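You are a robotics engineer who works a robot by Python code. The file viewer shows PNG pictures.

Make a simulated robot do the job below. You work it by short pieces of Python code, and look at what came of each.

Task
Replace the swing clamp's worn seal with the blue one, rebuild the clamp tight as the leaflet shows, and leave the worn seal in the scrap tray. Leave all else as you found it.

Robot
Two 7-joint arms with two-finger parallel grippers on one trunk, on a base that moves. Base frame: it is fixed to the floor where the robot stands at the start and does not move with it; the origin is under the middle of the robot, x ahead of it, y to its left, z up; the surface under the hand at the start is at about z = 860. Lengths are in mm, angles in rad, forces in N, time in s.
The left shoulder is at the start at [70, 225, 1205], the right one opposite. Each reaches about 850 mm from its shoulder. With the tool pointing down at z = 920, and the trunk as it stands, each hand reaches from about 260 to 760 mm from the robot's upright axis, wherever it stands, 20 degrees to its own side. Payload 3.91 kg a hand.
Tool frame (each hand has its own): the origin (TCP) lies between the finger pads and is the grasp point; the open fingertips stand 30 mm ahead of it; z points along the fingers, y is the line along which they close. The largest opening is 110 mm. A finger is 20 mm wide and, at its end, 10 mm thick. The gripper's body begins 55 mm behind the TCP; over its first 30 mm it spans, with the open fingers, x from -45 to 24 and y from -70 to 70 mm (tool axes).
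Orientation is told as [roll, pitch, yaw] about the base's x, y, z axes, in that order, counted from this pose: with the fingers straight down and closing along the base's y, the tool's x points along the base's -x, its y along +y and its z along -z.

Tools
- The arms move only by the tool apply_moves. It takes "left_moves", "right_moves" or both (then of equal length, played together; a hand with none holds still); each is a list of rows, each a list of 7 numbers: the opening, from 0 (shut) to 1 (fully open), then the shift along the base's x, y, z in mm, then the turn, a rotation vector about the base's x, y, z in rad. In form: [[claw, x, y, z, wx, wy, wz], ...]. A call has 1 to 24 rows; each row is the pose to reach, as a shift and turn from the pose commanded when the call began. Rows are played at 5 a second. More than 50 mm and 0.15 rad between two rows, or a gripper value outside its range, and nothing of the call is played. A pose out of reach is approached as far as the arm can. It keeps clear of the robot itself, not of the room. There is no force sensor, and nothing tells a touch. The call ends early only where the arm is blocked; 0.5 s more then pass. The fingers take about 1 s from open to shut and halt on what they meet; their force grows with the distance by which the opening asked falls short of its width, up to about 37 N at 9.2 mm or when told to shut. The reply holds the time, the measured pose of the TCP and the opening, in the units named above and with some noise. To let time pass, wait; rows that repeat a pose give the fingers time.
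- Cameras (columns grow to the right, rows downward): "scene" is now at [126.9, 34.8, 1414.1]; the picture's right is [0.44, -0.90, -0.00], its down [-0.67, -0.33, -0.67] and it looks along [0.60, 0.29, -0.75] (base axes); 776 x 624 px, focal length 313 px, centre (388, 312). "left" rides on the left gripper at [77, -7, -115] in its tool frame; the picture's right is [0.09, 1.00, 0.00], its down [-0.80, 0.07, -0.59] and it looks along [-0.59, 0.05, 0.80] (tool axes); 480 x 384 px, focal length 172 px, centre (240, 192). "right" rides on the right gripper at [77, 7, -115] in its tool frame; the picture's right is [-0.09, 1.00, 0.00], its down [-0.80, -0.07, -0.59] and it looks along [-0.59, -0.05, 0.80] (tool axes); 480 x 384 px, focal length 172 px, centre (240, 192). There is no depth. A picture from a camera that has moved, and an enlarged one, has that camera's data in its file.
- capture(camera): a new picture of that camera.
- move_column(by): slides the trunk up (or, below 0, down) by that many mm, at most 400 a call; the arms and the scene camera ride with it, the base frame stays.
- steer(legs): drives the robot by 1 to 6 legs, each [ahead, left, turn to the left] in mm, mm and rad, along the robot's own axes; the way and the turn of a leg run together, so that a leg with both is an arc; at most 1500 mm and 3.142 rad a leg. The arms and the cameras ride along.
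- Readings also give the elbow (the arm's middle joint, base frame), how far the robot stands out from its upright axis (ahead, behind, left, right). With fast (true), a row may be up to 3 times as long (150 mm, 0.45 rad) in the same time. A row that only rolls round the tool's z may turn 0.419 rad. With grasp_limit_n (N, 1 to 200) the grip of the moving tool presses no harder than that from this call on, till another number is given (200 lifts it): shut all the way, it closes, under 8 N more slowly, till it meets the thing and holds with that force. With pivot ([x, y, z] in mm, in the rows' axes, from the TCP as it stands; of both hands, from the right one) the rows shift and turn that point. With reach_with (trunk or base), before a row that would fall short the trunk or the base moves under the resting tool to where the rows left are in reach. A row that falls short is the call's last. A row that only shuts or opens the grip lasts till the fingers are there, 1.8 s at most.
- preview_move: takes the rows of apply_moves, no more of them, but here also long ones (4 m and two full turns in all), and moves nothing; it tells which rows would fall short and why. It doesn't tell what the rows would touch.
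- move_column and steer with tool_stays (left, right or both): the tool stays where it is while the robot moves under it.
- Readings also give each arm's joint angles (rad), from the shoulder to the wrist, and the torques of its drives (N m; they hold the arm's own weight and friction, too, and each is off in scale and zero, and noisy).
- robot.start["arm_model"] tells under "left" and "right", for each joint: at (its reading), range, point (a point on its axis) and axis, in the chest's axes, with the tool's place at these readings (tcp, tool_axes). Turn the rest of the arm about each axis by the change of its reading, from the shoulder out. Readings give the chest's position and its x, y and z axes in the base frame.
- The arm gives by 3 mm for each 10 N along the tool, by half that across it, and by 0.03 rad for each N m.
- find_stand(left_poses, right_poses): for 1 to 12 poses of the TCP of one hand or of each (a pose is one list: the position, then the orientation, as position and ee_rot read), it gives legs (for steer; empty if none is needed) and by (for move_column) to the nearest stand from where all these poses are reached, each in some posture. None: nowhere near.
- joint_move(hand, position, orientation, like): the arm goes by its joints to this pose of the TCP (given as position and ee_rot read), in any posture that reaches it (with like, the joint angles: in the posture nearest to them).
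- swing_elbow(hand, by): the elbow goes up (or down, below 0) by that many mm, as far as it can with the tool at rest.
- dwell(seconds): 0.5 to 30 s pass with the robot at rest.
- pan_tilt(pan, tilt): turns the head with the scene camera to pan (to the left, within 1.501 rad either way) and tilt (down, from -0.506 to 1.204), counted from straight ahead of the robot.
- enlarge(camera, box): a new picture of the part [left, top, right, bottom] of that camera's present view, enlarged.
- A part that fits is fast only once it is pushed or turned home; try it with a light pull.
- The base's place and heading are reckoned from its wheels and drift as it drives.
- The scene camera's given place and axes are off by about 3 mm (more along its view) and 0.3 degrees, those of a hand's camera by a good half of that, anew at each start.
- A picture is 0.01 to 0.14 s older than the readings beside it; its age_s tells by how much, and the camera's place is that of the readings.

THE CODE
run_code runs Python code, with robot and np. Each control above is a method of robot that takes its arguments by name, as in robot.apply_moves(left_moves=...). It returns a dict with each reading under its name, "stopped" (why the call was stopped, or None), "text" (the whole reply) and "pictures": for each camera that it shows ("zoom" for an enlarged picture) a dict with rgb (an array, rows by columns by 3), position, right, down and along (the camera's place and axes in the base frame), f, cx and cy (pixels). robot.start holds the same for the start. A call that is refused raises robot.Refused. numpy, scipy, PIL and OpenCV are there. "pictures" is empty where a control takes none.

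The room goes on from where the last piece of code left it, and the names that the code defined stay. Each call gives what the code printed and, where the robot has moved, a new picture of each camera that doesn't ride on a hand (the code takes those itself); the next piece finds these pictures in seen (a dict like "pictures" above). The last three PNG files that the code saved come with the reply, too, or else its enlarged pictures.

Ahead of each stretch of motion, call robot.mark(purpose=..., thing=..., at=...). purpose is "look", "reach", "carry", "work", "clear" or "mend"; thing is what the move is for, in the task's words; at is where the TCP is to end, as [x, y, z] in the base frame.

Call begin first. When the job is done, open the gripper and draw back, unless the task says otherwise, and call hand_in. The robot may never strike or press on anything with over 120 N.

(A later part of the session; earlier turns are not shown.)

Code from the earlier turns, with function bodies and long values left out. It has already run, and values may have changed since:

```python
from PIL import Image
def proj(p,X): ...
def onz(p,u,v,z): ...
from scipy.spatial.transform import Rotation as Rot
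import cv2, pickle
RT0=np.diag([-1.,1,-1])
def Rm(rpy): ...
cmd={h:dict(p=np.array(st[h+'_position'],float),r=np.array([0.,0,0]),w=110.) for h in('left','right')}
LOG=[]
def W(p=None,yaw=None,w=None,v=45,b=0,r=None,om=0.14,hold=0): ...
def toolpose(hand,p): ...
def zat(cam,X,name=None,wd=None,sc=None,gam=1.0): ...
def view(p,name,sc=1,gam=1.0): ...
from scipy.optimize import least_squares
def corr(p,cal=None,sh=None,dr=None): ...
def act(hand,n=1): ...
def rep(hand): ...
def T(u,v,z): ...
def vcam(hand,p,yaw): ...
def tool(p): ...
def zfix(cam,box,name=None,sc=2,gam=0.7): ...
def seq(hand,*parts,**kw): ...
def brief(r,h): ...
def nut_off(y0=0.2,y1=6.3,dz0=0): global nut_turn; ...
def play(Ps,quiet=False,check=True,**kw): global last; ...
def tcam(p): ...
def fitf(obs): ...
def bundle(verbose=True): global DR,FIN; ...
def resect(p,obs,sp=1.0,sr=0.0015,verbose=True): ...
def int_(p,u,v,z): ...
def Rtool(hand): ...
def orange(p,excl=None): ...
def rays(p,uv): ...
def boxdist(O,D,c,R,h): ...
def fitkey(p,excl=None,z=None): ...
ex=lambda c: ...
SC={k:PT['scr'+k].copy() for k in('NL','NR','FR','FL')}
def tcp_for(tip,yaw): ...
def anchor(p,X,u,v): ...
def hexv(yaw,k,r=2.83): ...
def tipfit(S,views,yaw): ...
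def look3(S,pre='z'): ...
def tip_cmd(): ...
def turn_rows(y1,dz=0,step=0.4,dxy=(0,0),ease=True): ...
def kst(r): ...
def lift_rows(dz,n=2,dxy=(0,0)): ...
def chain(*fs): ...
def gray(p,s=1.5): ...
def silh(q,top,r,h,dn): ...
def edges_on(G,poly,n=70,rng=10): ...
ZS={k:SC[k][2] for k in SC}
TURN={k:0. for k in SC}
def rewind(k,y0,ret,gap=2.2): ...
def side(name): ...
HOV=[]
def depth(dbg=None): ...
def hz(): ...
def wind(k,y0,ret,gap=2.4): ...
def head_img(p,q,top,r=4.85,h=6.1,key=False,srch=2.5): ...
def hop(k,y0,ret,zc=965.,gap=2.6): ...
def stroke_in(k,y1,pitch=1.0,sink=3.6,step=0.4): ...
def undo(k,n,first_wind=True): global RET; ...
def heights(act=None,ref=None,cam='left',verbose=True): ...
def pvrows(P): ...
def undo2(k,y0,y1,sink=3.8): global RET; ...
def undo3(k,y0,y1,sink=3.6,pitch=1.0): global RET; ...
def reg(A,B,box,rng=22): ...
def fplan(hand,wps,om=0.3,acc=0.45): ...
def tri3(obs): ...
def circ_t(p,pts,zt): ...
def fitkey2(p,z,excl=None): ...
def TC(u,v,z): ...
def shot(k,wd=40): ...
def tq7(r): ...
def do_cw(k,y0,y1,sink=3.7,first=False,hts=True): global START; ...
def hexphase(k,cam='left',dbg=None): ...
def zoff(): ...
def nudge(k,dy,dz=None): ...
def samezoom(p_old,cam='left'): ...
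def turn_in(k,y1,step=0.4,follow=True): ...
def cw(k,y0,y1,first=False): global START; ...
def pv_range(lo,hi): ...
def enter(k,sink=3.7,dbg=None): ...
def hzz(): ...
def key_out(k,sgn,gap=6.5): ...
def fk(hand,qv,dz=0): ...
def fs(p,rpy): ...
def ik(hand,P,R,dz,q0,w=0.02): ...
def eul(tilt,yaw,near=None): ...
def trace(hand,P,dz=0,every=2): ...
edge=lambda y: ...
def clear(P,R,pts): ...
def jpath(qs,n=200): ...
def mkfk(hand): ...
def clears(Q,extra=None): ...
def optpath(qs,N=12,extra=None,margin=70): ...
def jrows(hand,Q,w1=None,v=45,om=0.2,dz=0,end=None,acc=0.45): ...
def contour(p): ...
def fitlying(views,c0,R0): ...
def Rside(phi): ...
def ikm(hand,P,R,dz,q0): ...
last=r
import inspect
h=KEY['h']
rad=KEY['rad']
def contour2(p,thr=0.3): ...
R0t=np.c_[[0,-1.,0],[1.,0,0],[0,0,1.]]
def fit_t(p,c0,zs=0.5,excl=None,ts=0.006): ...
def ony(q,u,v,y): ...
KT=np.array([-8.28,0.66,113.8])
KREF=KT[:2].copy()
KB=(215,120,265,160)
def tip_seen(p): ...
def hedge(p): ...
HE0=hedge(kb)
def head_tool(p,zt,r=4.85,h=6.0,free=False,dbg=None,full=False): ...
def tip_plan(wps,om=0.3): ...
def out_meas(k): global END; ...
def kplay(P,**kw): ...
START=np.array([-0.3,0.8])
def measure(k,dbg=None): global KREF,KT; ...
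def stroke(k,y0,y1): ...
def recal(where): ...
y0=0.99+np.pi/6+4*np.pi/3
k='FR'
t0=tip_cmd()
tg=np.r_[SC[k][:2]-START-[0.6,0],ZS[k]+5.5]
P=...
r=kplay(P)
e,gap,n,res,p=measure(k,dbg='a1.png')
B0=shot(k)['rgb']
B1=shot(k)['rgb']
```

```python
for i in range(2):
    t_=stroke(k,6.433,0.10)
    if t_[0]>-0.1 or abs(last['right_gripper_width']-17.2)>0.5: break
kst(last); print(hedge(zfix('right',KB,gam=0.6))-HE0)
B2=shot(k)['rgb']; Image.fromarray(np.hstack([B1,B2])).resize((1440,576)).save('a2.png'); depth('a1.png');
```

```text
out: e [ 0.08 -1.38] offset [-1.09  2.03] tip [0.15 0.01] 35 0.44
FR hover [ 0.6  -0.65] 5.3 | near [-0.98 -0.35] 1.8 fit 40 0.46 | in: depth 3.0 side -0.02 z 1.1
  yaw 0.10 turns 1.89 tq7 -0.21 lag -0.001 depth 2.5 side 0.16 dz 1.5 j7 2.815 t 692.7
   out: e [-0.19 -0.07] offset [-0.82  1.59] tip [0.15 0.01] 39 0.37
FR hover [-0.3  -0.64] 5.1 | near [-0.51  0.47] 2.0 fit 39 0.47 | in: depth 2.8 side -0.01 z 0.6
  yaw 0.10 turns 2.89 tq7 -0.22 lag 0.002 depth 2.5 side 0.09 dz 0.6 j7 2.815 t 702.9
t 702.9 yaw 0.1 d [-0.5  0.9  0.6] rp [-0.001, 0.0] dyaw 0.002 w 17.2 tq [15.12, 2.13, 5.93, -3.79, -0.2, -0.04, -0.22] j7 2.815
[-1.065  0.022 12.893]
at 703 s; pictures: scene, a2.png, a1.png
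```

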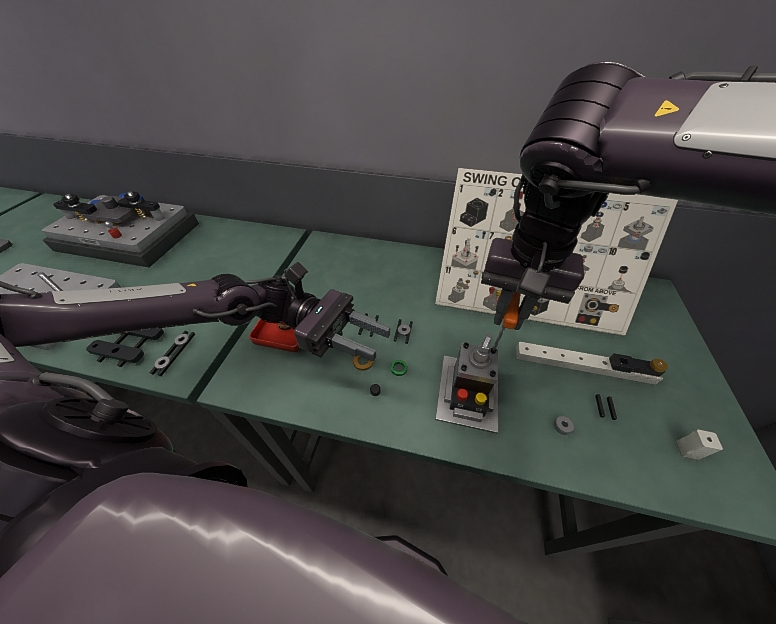

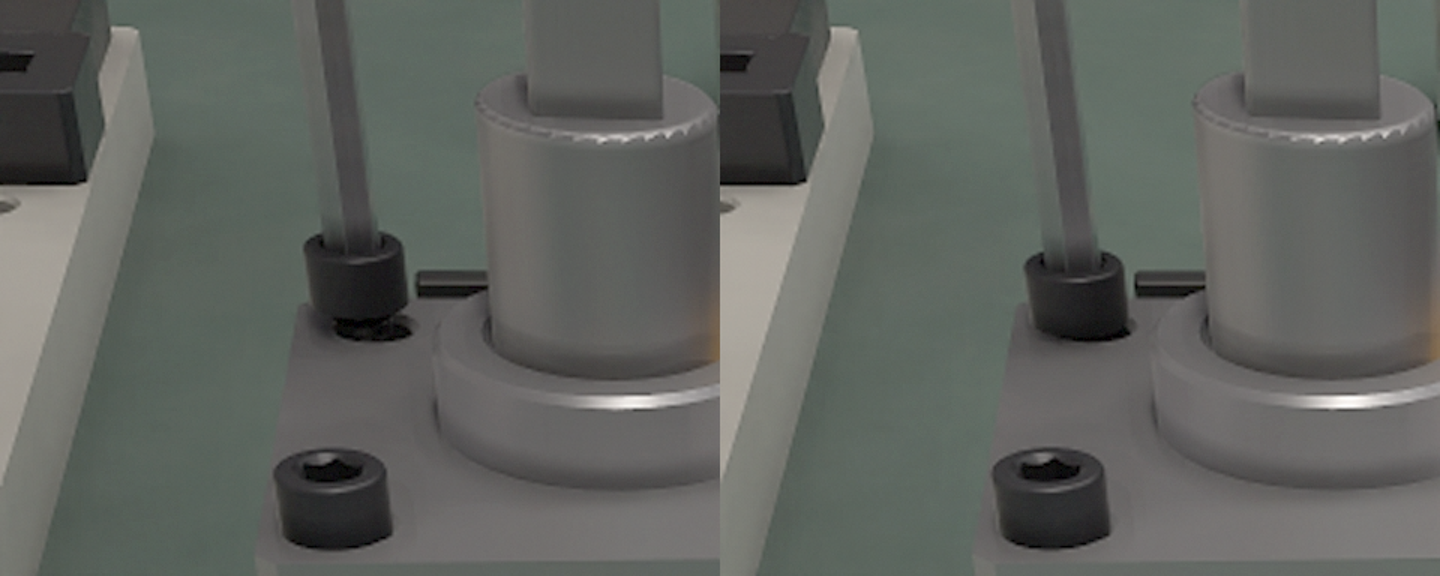

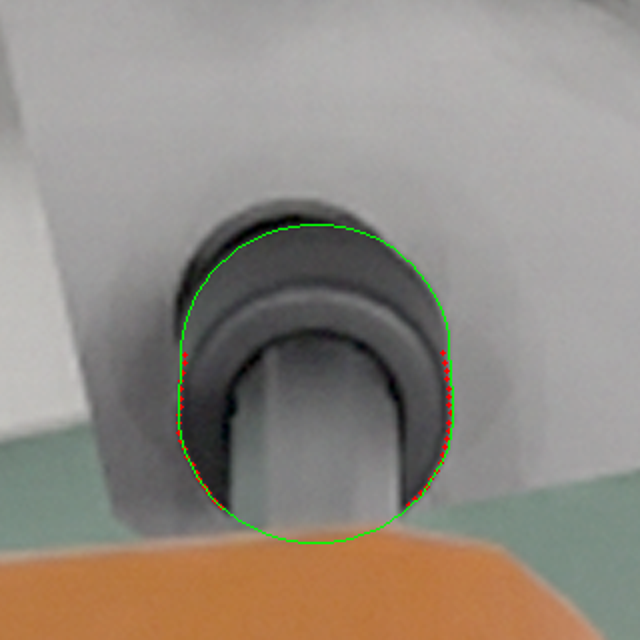

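```python
t_=stroke(k,6.433,0.0); kst(last)
if t_[0]<-0.12:
    t_=stroke(k,6.333,4.2); kst(last)
print(hedge(zfix('right',KB,gam=0.6))-HE0)
B3=shot(k)['rgb']; Image.fromarray(np.hstack([B2,B3])).resize((1440,576)).save('a2.png'); depth('a1.png');
```

```text
out: e [ 0.59 -0.24] offset [-1.42  1.77] tip [0.15 0.01] 39 0.42
   HANDLE MOVED [-24.9   2.5   6.9]
Traceback (most recent call last):
  File "code213", line 15, in stroke
    out_meas(k); wind(k,y0,START,gap=5.5); return cw(k,y0,y1,first=True)
                                                  ~~^^^^^^^^^^^^^^^^^^^^
  File "code168", line 12, in cw
    off,d,s,z=enter(k); START=0.6*START+0.4*off
              ~~~~~^^^
  File "code170", line 3, in enter
    e,gap,n,res,p=measure(k)
                  ~~~~~~~^^^
  File "code213", line 5, in measure
    if abs(d[0])>7 or abs(d[1])>8: print('   HANDLE MOVED',d.round(1)); view(p,'z1.png'); raise RuntimeError('key moved in the fingers')
                                                                                          ^^^^^^^^^^^^^^^^^^^^^^^^^^^^^^^^^^^^^^^^^^^^^^
RuntimeError: key moved in the fingers
at 708 s; pictures: scene, z1.png
```

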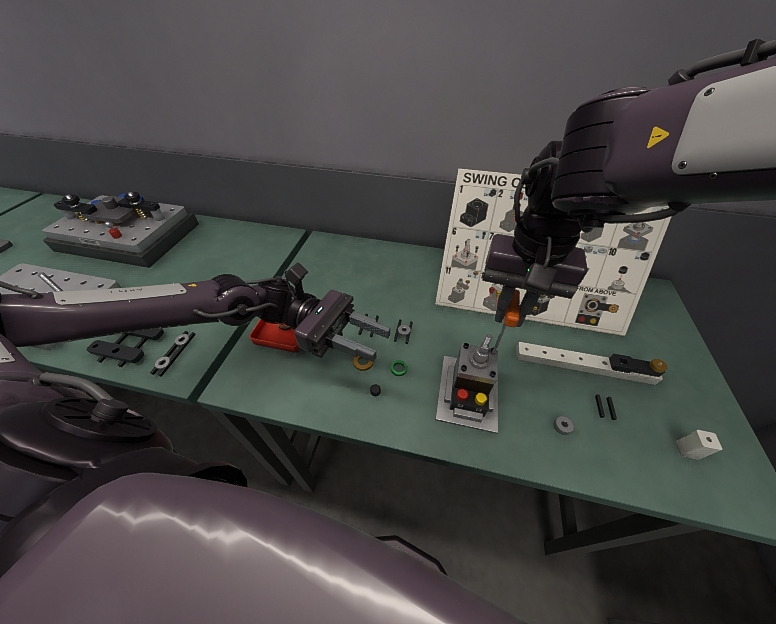

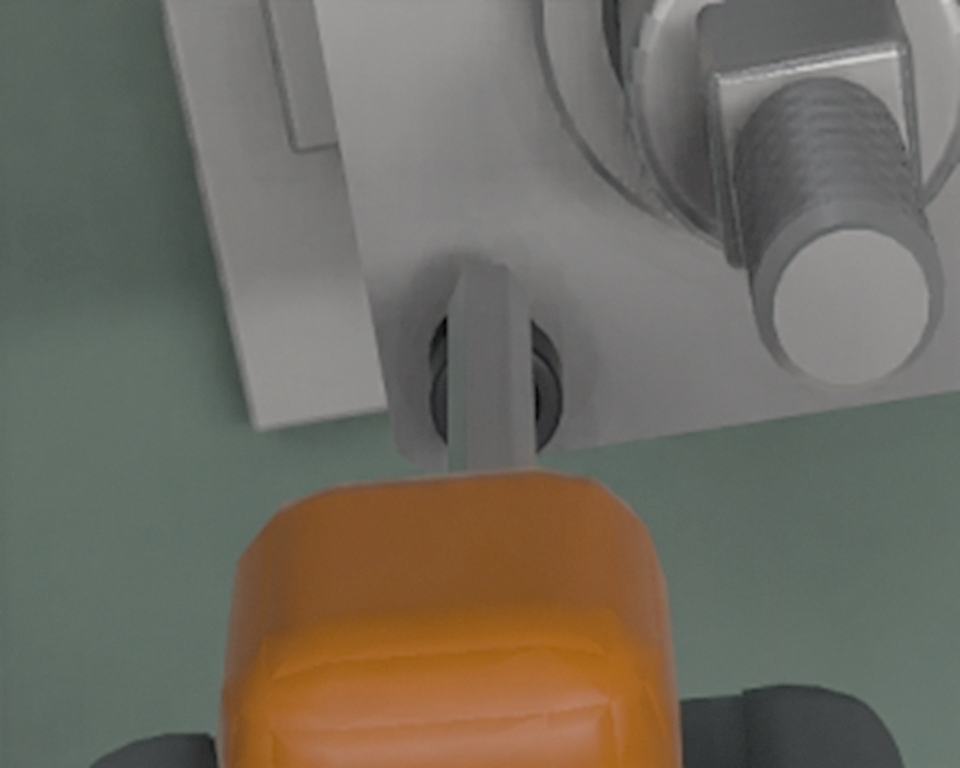

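```python
kst(last)
hl=zat('left',np.r_[SC[k][:2],1020],'a1.png',wd=130,sc=2,gam=0.6)
tl=zat('left',np.r_[SC[k][:2],960],'a2.png',wd=50,sc=2,gam=0.6)
hs=zat('scene',np.r_[SC[k][:2],1010],'a3.png',wd=110,sc=1,gam=0.6)
for c_,r_ in LOG[-4:]: print(c_['right']['p'].round(1),c_['right']['r'][2],r_['t'],r_['right_position'],r_['right_gripper_width'],r_['right_joint angles'])
```

```text
t 707.8 yaw 6.43 d [-0.2  2.  -1. ] rp [-0.004, -0.001] dyaw -0.003 w 17.1 tq [13.91, 4.09, 1.73, -7.03, -0.09, -0.11, -0.26] j7 -3.014
[ 585.7   -3.1 1067.8] 6.433 698.9 [585.0, -2.1, 1068.8] 17.2 [2.573, -0.129, -2.513, 1.632, -0.403, 0.929, -3.019]
[ 586.4   -3.2 1066.8] 0.09999999999999964 702.9 [585.9, -2.3, 1067.4] 17.2 [2.187, 0.096, -1.983, 1.482, -1.288, 0.635, 2.815]
[ 586.5   -3.6 1077. ] 0.14999999999999963 703.9 [585.7, -1.6, 1077.8] 17.2 [2.206, 0.094, -1.981, 1.475, -1.299, 0.656, 2.758]
[ 586.3   -3.4 1076. ] 6.433 707.8 [586.1, -1.4, 1075.0] 17.1 [2.587, -0.127, -2.515, 1.628, -0.396, 0.948, -3.014]
at 708 s; pictures: a1.png, a2.png, a3.png
```

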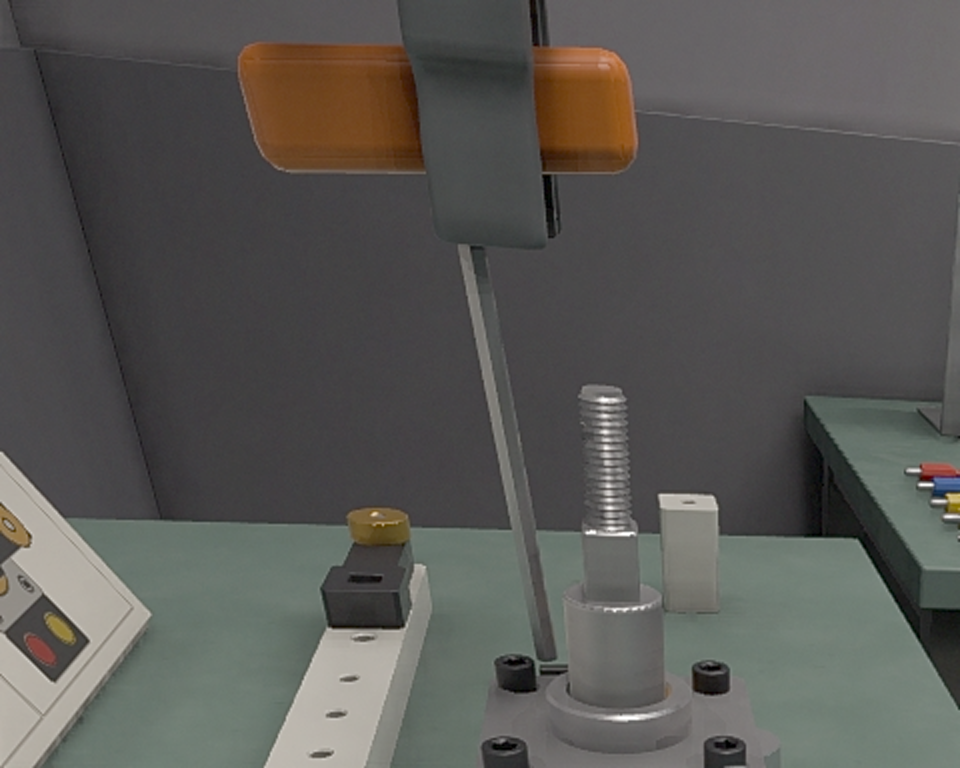

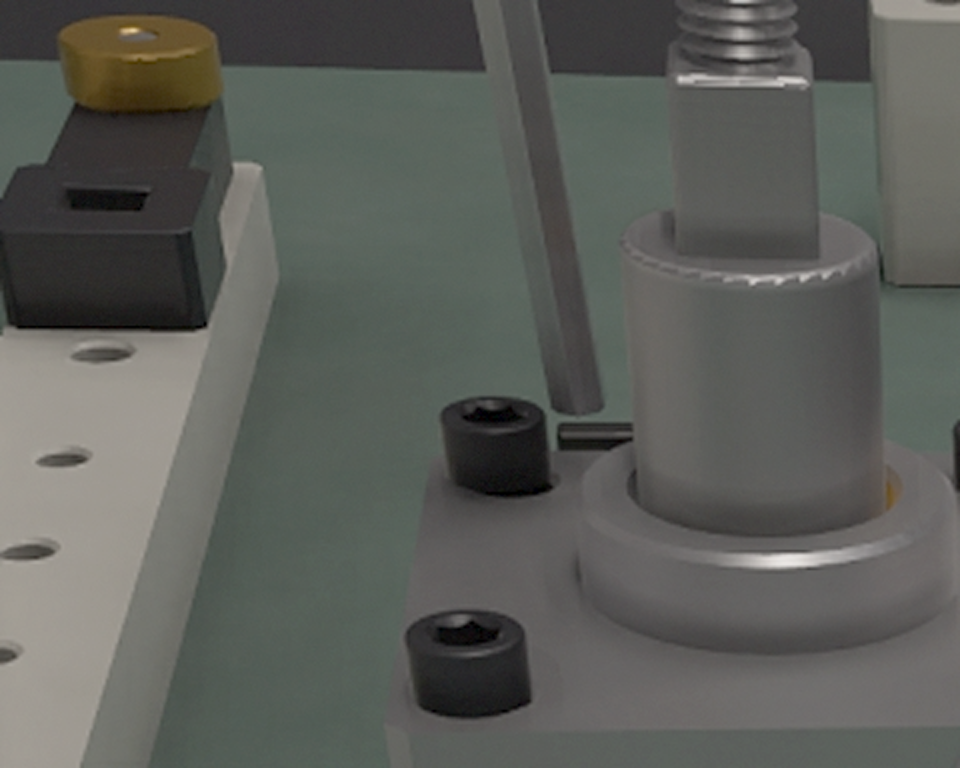

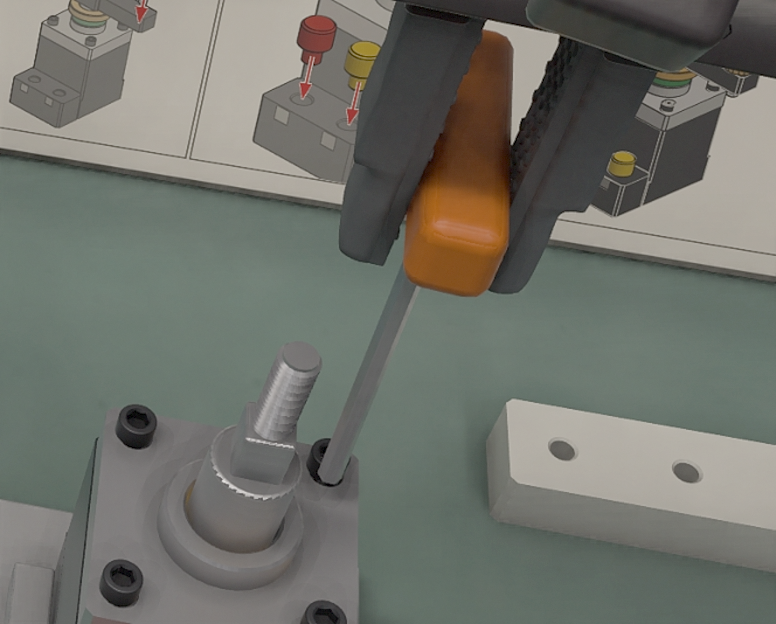

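```python
kb=zfix('right',KB,'a1.png',gam=0.6); Pt,Rt=toolpose('right',kb); print(Pt)
ql=corr(hl,sh=np.zeros(6)); qt=corr(tl,sh=np.zeros(6)); qs=corr(hs,sh=np.zeros(6))
# reference: the FR head's top centre in both pictures removes the cameras' offsets
top=np.r_[SC[k][:2],ZS[k]]
print('head in left zoom',proj(qt,top),'seen (494,411); scene',proj(qs,top))
dl=np.array([494,411.])-proj(qt,top); 
q=tcam(kb); tipuv=np.array([489,296.])
best=[]
for z in np.arange(115,121,0.5):
    X=onz(q,*tipuv,z); Xb=Pt+Rt@X; print(z,X.round(2),Xb.round(1),(proj(qt,Xb)+dl).round(1))
im=cv2.GaussianBlur(hl['rgb'],(0,0),0.8).astype(float); s=(im[...,0]-im[...,2])/(im[...,0]+im[...,2]+10); m=((s>0.18)&(im[...,0]>im[...,1]*1.18)).astype(np.uint8); m[200:]=0
m=cv2.morphologyEx(m,cv2.MORPH_OPEN,np.ones((11,11),np.uint8)); cs,_=cv2.findContours(m,cv2.RETR_EXTERNAL,cv2.CHAIN_APPROX_NONE); C=np.vstack([c[:,0] for c in cs])+0.5; C=C[(C[:,0]<395)|(C[:,0]>562)][::7]
Rk0=Rt@R0t; c0=Pt+Rt@[-8.3,0,9]
O,D=rays(ql,C)
def f(x):
    R=Rt@Rot.from_rotvec([x[2],x[3],0]).as_matrix()@R0t; c=Pt+Rt@[x[0],0.2,x[1]]+[x[4],0,x[5]]; tip=c+108.8*R[:,2]
    tt=np.array([x[0],0.2,x[1]])+108.8*Rot.from_rotvec([x[2],x[3],0]).as_matrix()[:,2]
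    return np.r_[(boxdist(O,D,c,R,h-rad)-rad)/0.4,(proj(qt,tip)-[578,404])/1.0,(proj(q,tt)-tipuv)/1.5,x[4]/1.0,x[5]/1.0]
s=least_squares(f,[-8.3,9,0,0.07,0,0],loss='soft_l1',x_scale=[1,1,.01,.01,1,1]); print(s.x.round(3),s.cost); x=s.x
print('tip tool',np.array([x[0],0.2,x[1]])+108.8*Rot.from_rotvec([x[2],x[3],0]).as_matrix()[:,2])
```

```text
[ 585.45    -2.389 1076.166]
head in left zoom [484.287 405.635] seen (494,411); scene [328.013 451.802]
115.0 [  1.06   0.21 115.  ] [584.4  -3.  961.2] [589.5 363.1]
115.5 [  0.9   0.2 115.5] [584.5  -3.  960.7] [588.3 368.2]
116.0 [  0.73   0.19 116.  ] [584.7  -3.  960.2] [587.1 373.3]
116.5 [  0.57   0.18 116.5 ] [584.8  -3.  959.7] [585.8 378.3]
117.0 [  0.4    0.17 117.  ] [585.   -3.  959.2] [584.6 383.4]
117.5 [  0.24   0.15 117.5 ] [585.2  -3.  958.7] [583.3 388.4]
118.0 [  0.07   0.14 118.  ] [585.3  -2.9 958.2] [582.1 393.4]
118.5 [ -0.09   0.13 118.5 ] [585.5  -2.9 957.7] [580.9 398.4]
119.0 [ -0.26   0.12 119.  ] [585.7  -2.9 957.2] [579.7 403.5]
119.5 [ -0.42   0.1  119.5 ] [585.8  -2.9 956.7] [578.4 408.5]
120.0 [ -0.59   0.09 120.  ] [586.   -2.9 956.2] [577.2 413.5]
120.5 [ -0.75   0.08 120.5 ] [586.2  -2.9 955.7] [576.  418.4]
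[-7.961  9.315  0.     0.075 -0.471 -0.37 ] 33.941465708480806
tip tool [  0.143   0.198 117.813]
at 708 s; pictures: a1.png
```

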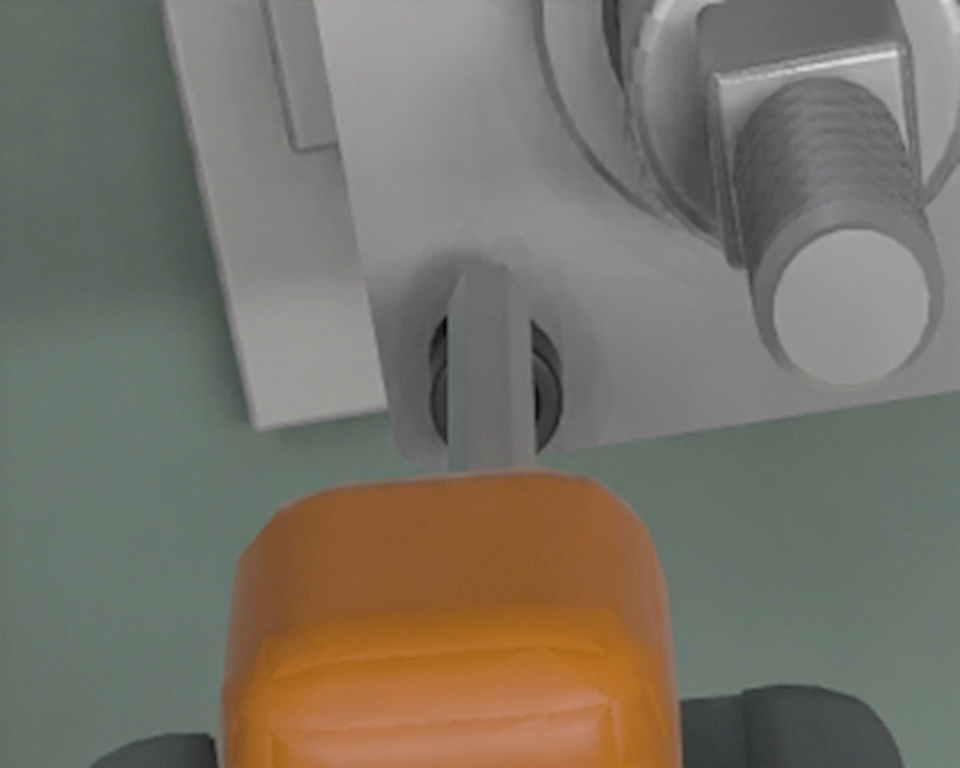

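```python
TILT=0.075
def kcam(p):
    q=tcam(p); M=Rot.from_rotvec([0,TILT,0]).as_matrix().T
    for n_ in ('position','right','down','along'): q[n_]=M@q[n_]
    return q
for fn in ('tip_seen','head_tool'):
    src=inspect.getsource(globals()[fn]).replace('tcam(p)','kcam(p)').replace('im[230:550,345:665]','im[int(tipuv[1])-190:int(tipuv[1])+130,int(tipuv[0])-160:int(tipuv[0])+160]'); exec(src,globals())
def Rkey(): return Rm([0,0,cmd['right']['r'][2]])@RT0
def tip_cmd(): return cmd['right']['p']+Rkey()@KT
def torows(hand,P):
    c=cmd[hand]; R=Rm(c['r']); rows=[]
    for s in P:
        if np.allclose(s[3:5],c['r'][:2]): rv=np.array([0,0,s[5]-c['r'][2]])
        else: rv=Rot.from_matrix(Rm(s[3:6])@R.T).as_rotvec()
        rows.append([float(np.clip(s[6]/110,0,1))]+(s[:3]-c['p']).tolist()+rv.tolist())
    return rows
def turn_rows(y1,dz=0,step=0.37,dxy=(0,0),ease=True):
    y0=cmd['right']['r'][2]; t0=tip_cmd(); L=abs(y1-y0)
    if ease and L>1.5*step:
        n=int(np.ceil(L/step+1)); w=np.ones(n); w[0]=w[-1]=0.5; s=np.cumsum(w)/w.sum()
    else:
        n=max(1,int(np.ceil(L/step))); s=np.arange(1,n+1)/n
    return np.array([np.r_[tcp_for(t0+k*np.array([dxy[0],dxy[1],dz]),y0+k*(y1-y0)),0,-TILT,y0+k*(y1-y0),0] for k in s])
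def measure(k,dbg=None):
    global KT,KREF
    p=zfix('right',KB,gam=0.6); P,R=toolpose('right',p); HOV.append(p)
    d=hedge(p)-HE0
    if abs(d[0])>7 or abs(d[1])>12: print('   HANDLE MOVED',d.round(1)); view(p,'z1.png'); raise RuntimeError('key moved in the fingers')
    ts,q_=tip_seen(p); ts=ts-[0.1,0]
    if q_>22:
        if np.abs(ts).max()>1.0: view(p,'z1.png'); print(ts,q_); raise RuntimeError('key moved')
        if np.abs(ts).max()>0.25: print('   tip shift',ts.round(2),round(q_,1))
        KT=KT+np.r_[0.7*ts,0]; KREF=KT[:2].copy()
    za=(P[2]+last['right_position'][2]+cmd['right']['p'][2])/3
    zt=za-ZS[k]; x,n,res=head_tool(p,zt,dbg=dbg)
    return Rkey()@np.r_[x[:2]-KREF,0],zt-KT[2],n,res,p
def depth(dbg=None):
    p=zfix('right',KB,gam=0.6); x,n,res=head_tool(p,KT[2]-3,dbg=dbg); c=kcam(p)['position']; sl=(c[0]-KT[0])/(KT[2]-c[2])
    return 3.0-(x[0]-KREF[0])/(sl*0.95),x[1]-KREF[1],p
KT=Rot.from_rotvec([0,TILT,0]).as_matrix().T@np.array([0.0,0.14,118.2]); KREF=KT[:2].copy(); HE0=hedge(kb); print(KT,HE0)
y0=cmd['right']['r'][2]; c=cmd['right']['p']; tg=tcp_for(np.r_[SC[k][:2]-START,ZS[k]+5.5],y0); print(c,tg)
P=np.array([np.r_[c+[0,0,3.5],0,-0.1*TILT,y0,0],np.r_[(c+tg)/2+[0,0,2.5],0,-0.55*TILT,y0,0],np.r_[tg,0,-TILT,y0,0]])
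print(pvrows(P)); print(pvrows(chain(lambda:P,lambda:turn_rows(0.1))))
```

```text
[ -8.857   0.14  117.868] [480.494 449.855 433.63 ]
[ 586.325   -3.396 1075.951] [ 585.13    -3.297 1080.018]
every row is in reach
right hand would fall short: row 13, 14, 15, 16, 17, 18, 19, 20, 21 (row 13: joint 3, 7 at its end (1 is at the shoulder); short by 2.0 mm and 2.932 rad; another posture of the arm reaches the last pose; with reach_with the robot looks for a place from which the rows are in reach)
at 708 s; pictures: scene
```

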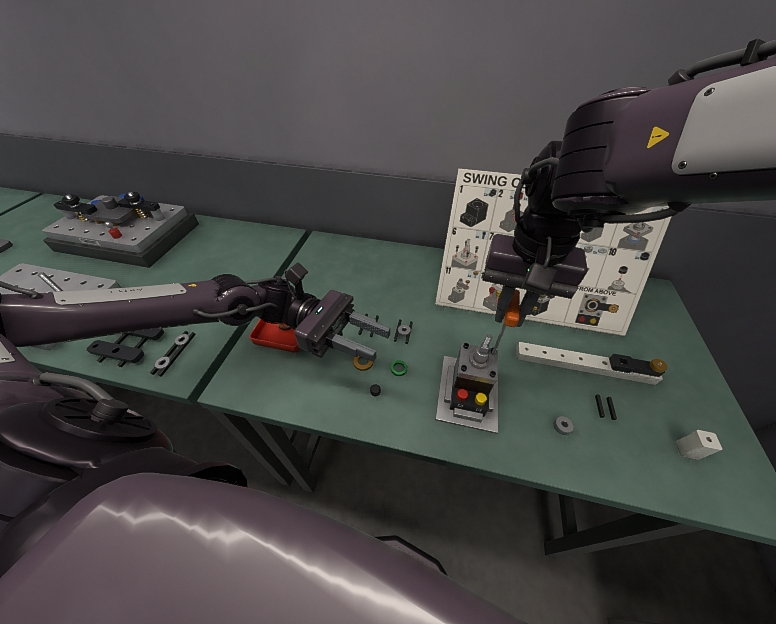

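```python
robot.mark(purpose='mend',thing='hex key',at=[float(x) for x in tg])
r=play({'right':P},quiet=True); kst(r)
e,gap,n,res,p=measure(k,dbg='a1.png'); print(e,gap,n,res,tip_seen(p),KT)
tl=zat('left',np.r_[SC[k][:2],960],'a2.png',wd=50,sc=2,gam=0.6)
print(pvrows(turn_rows(0.1))); print(pvrows(turn_rows(0.0)))
```

```text
t 708.8 yaw 6.43 d [-1.4  1.7 -1.1] rp [-0.003, -0.077] dyaw -0.001 w 17.1 tq [14.07, 4.15, 1.94, -6.41, -0.24, -0.29, -0.2] j7 -3.0
[-0.006 -0.687  0.   ] 4.799897566370674 39 0.47417470605705603 (array([0.073, 0.006]), np.float32(26.718472)) [ -9.024   0.082 117.868]
every row is in reach
every row is in reach
at 709 s; pictures: scene, a1.png, a2.png
```

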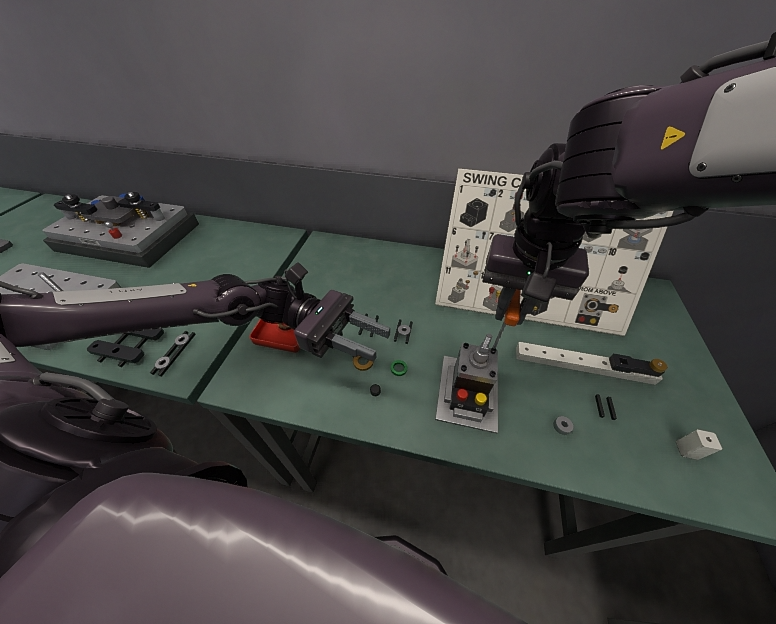

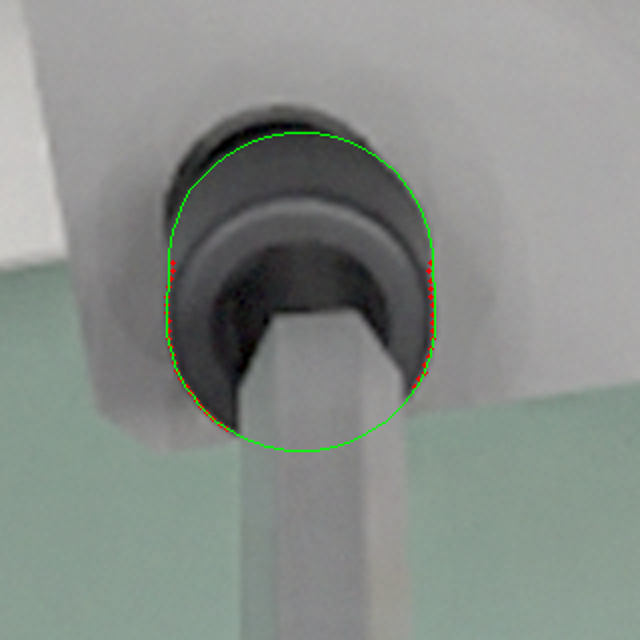

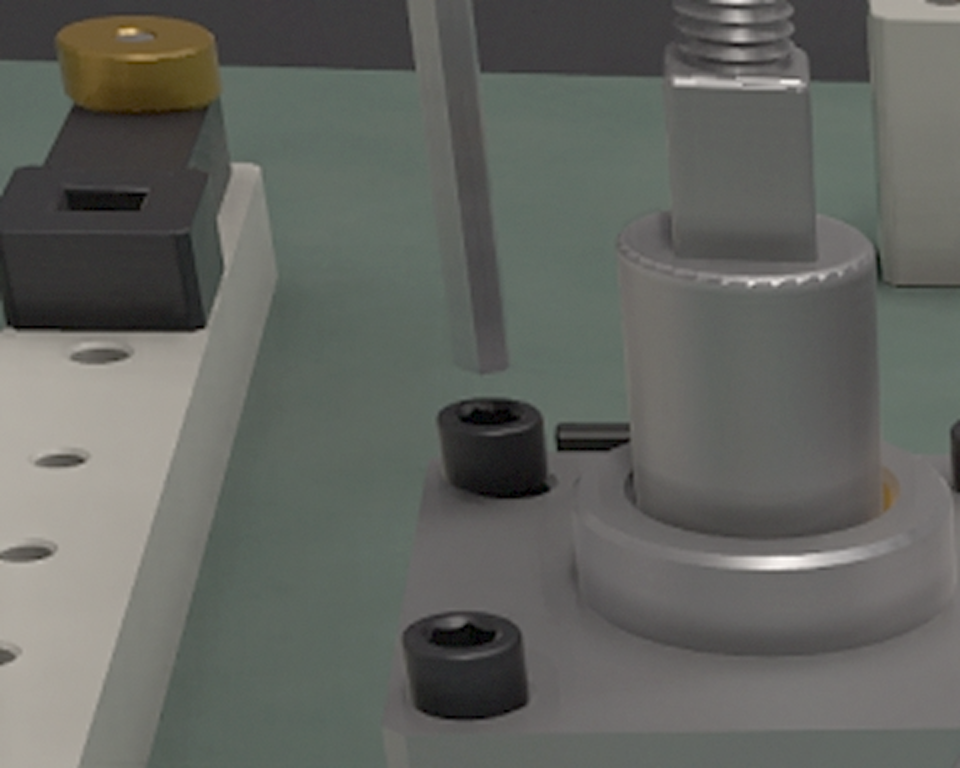

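```python
robot.mark(purpose='work',thing='cover screw (far right)',at=[float(x) for x in tcp_for(np.r_[SC[k][:2],953],0.1)])
off,d,s,z=enter(k); 
if abs(s)>0.45 or d<0.6 or d>3.8 or z>2.6: depth('z1.png'); raise RuntimeError('not in')
t_=turn_in(k,0.05,step=0.34); kst(last)
print(hedge(zfix('right',KB,gam=0.6))-HE0)
B3=shot(k)['rgb']; Image.fromarray(np.hstack([B2,B3])).resize((1440,576)).save('a2.png'); depth('a1.png');
```

```text
FR hover [-0.02 -0.69] 4.8 | near [-0.17 -0.19] 2.2 fit 39 0.42 | in: depth 3.0 side 0.03 z 0.9
  yaw 0.05 turns 3.90 tq7 -0.21 lag 0.001 depth 2.8 side 0.61 dz 1.5 j7 2.899 t 714.6
t 714.6 yaw 0.05 d [-0.5  1.6  1.5] rp [-0.008, -0.073] dyaw 0.001 w 17.2 tq [16.16, 2.54, 7.07, -4.04, 0.06, -0.67, -0.21] j7 2.899
[-2.527 -1.616 -0.407]
at 715 s; pictures: scene, a2.png, a1.png
```

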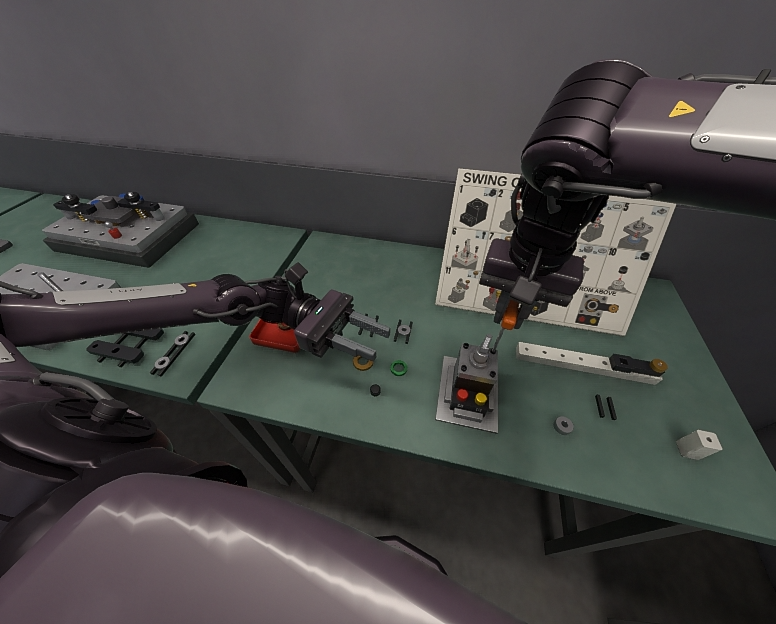

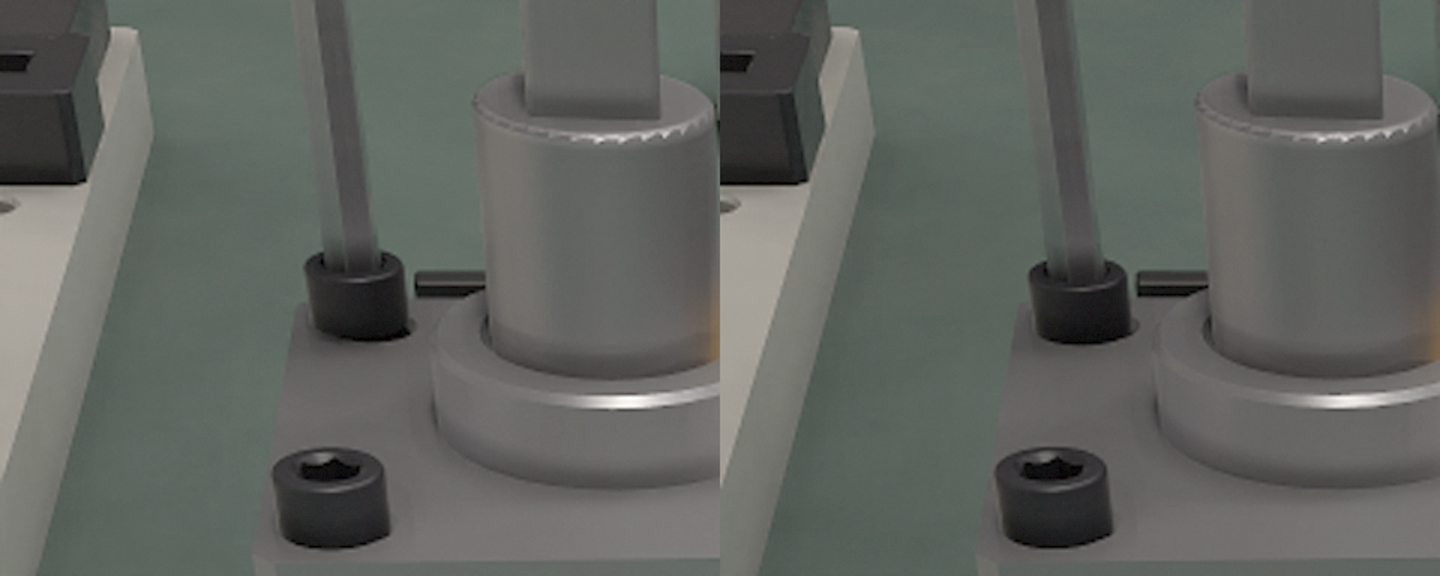

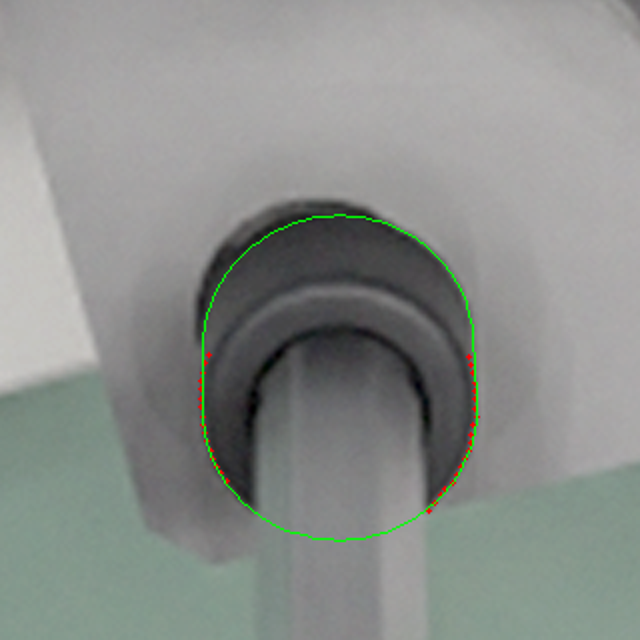

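```python
y0=0.10+4*np.pi/3
out_meas(k); wind(k,y0,START,gap=5.5); kst(last)
e,gap,n,res,p=measure(k,dbg='a1.png'); print(e,gap,n,res,tip_seen(p),KT)
tl=zat('left',np.r_[SC[k][:2],960],'a2.png',wd=50,sc=2,gam=0.6)
```

```text
tip shift [0.07 0.58] 24.1
   out: e [-0.02 -0.07] offset [-1.13  1.38] tip [0.06 0.15] 40 0.42
t 718.6 yaw 4.29 d [ 0.5  0.8 -0.4] rp [-0.006, -0.078] dyaw -0.001 w 17.2 tq [16.1, 3.88, 2.95, -5.79, -0.14, -0.14, -0.27] j7 -1.192
[-0.251 -0.834  0.   ] 5.681395632132904 39 0.4936981393791484 (array([0.133, 0.153]), np.float32(19.084177)) [ -9.014   0.499 117.868]
at 719 s; pictures: scene, a1.png, a2.png
```

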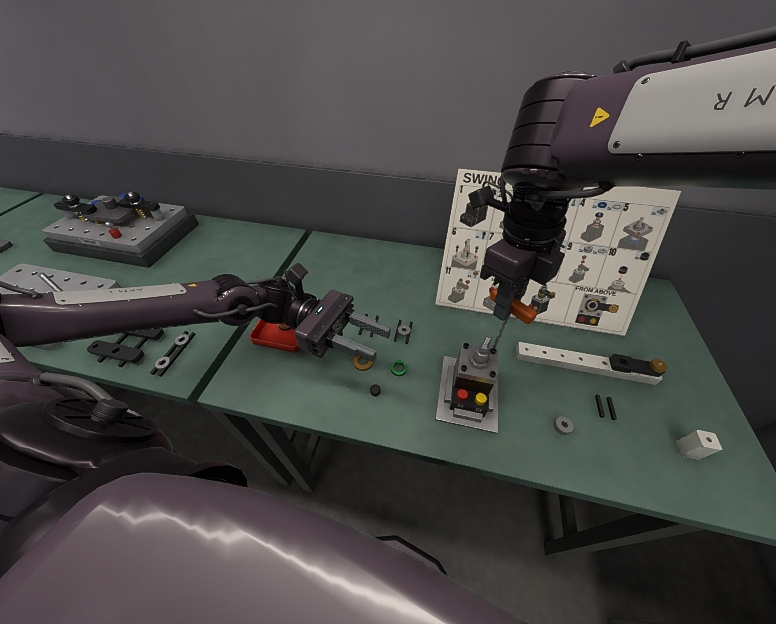

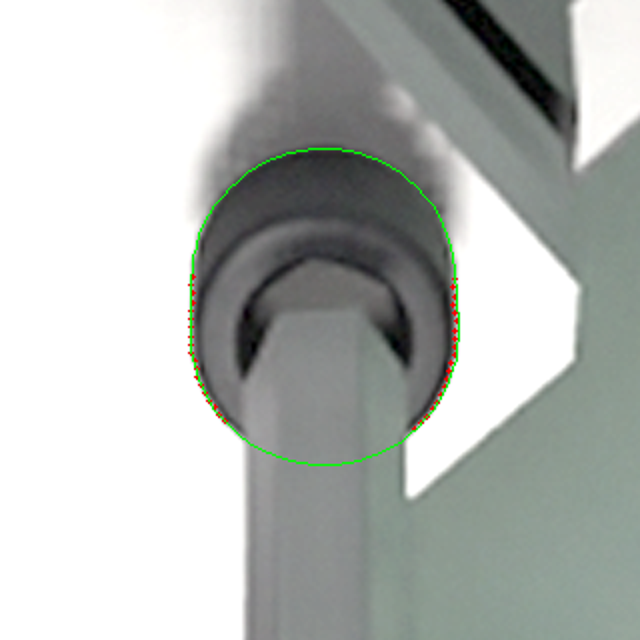

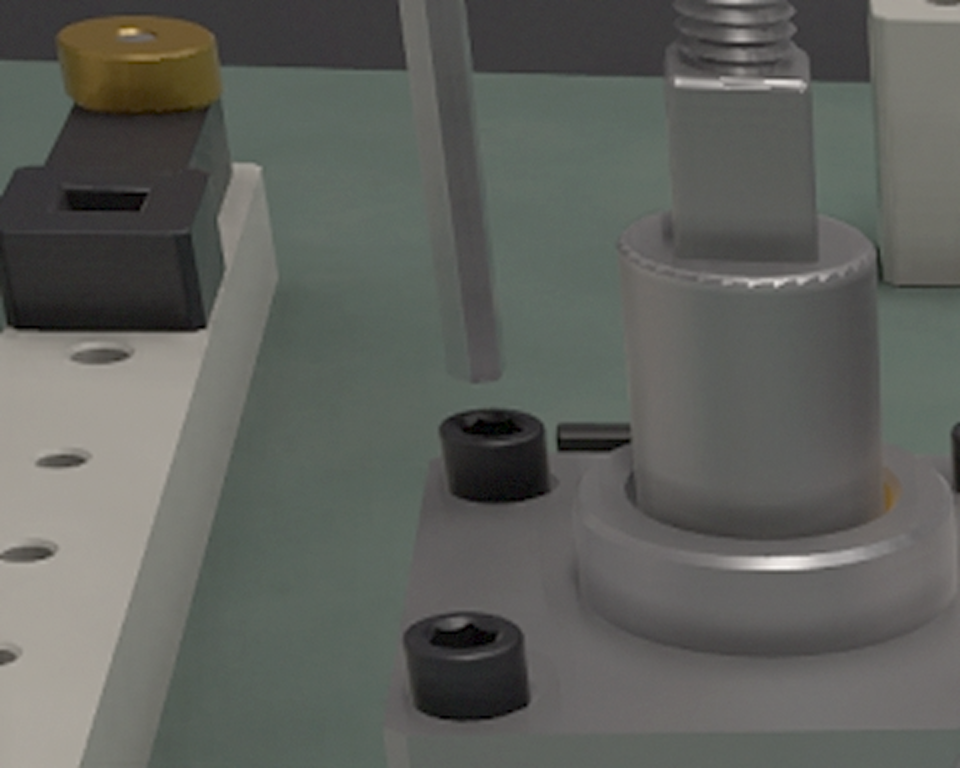

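```python
KT[1]+=0.1; KREF=KT[:2].copy()
kplay(lift_rows(-(gap-1.7),1,(-0.55,-0.85)))
e,gap,n,res,p=measure(k,dbg='a1.png'); print(e,Rkey().T@e,gap,n,res,tip_seen(p),KT)
tl=zat('left',np.r_[SC[k][:2],958],'a2.png',wd=30,sc=2,gam=0.5)
```

```text
[-0.153  0.125  0.   ] [ 0.051 -0.191  0.   ] 1.375208453428428 39 0.4353119659184017 (array([0.146, 0.012]), np.float32(17.584751)) [ -9.014   0.599 117.868]
at 719 s; pictures: scene, a1.png, a2.png
```

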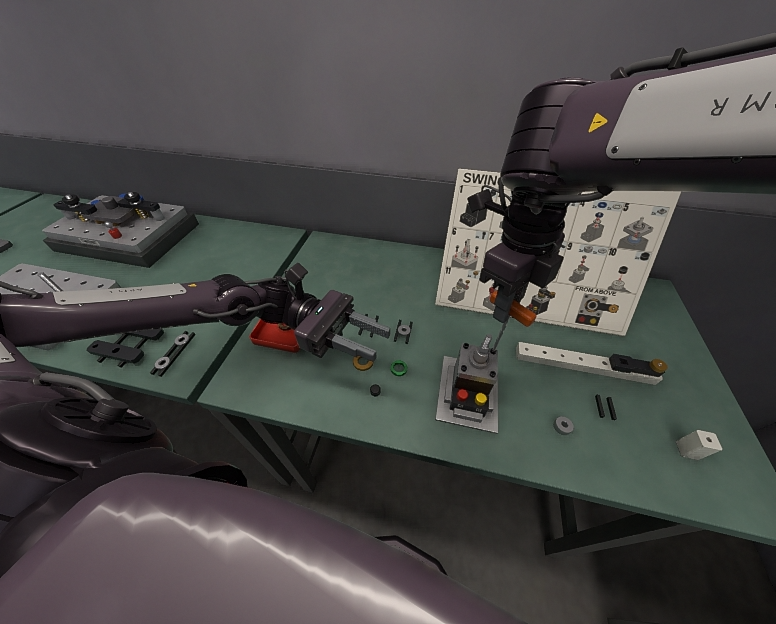

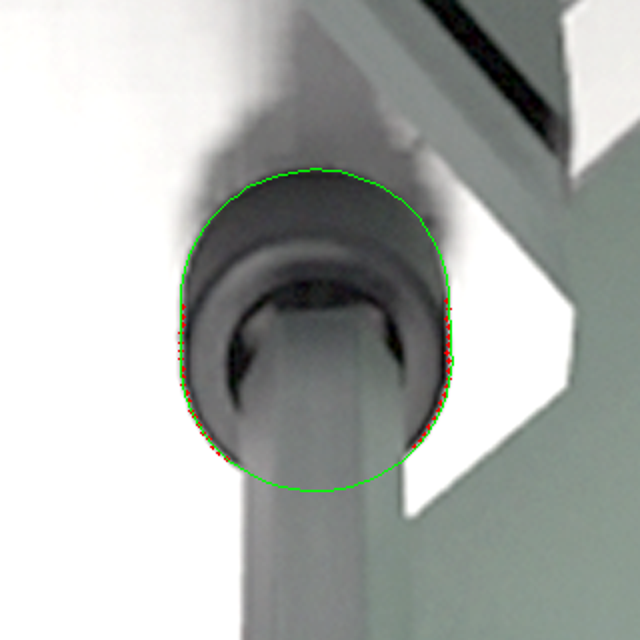

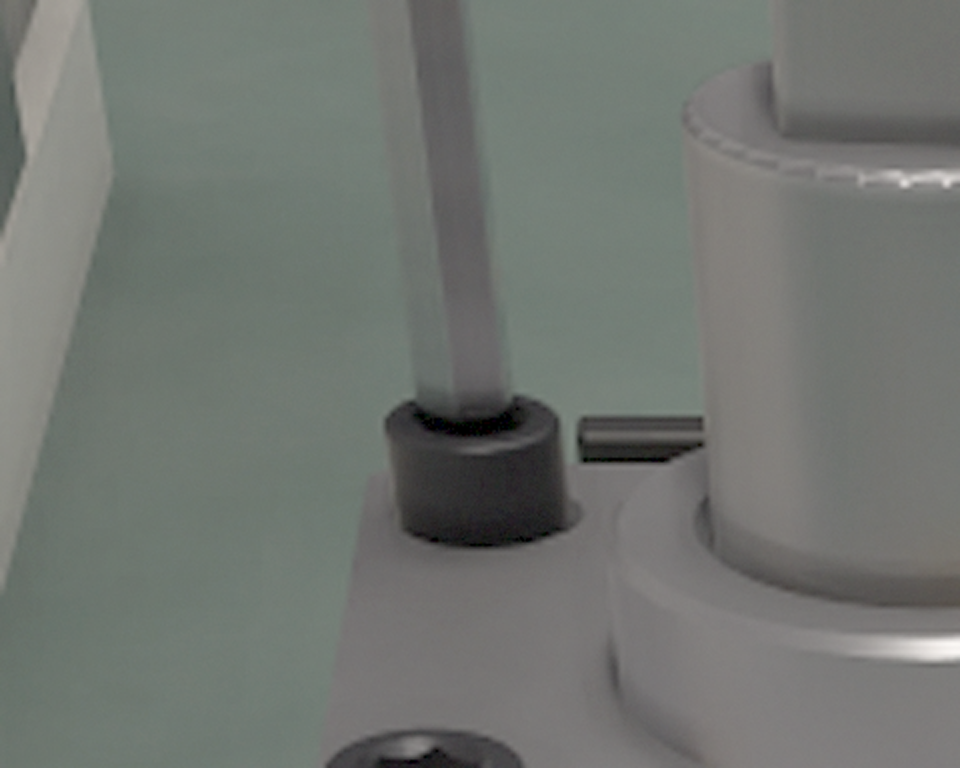

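```python
P=chain(lambda:lift_rows(-0.7,1,(-0.3,0.05)),lambda:lift_rows(ZS[k]-3.7-tip_cmd()[2],2))
r=kplay(P); d,s,p=depth(); z=zoff(); print('in: depth',round(d,1),'side',round(s,2),'z',round(z,1))
if abs(s)>0.45 or d<1.2 or d>3.8 or z>2.6: depth('z1.png'); raise RuntimeError('not in')
t_=turn_in(k,y0-2.1,step=0.34); kst(last); print(hedge(zfix('right',KB,gam=0.6))-HE0)
B4=shot(k)['rgb']; Image.fromarray(np.hstack([B3,B4])).resize((1440,576)).save('a2.png'); depth('a1.png');
```

```text
in: depth 2.7 side 0.07 z 0.7
  yaw 2.19 turns 4.23 tq7 -0.05 lag 0.002 depth 2.8 side -0.04 dz 1.7 j7 0.667 t 722.2
t 722.2 yaw 2.19 d [-1.2  2.1  1.7] rp [0.003, -0.083] dyaw 0.002 w 17.2 tq [16.41, 1.52, 5.67, -4.87, -0.11, -0.48, -0.05] j7 0.667
[-3.192 -2.503  1.292]
at 722 s; pictures: scene, a2.png, a1.png
```

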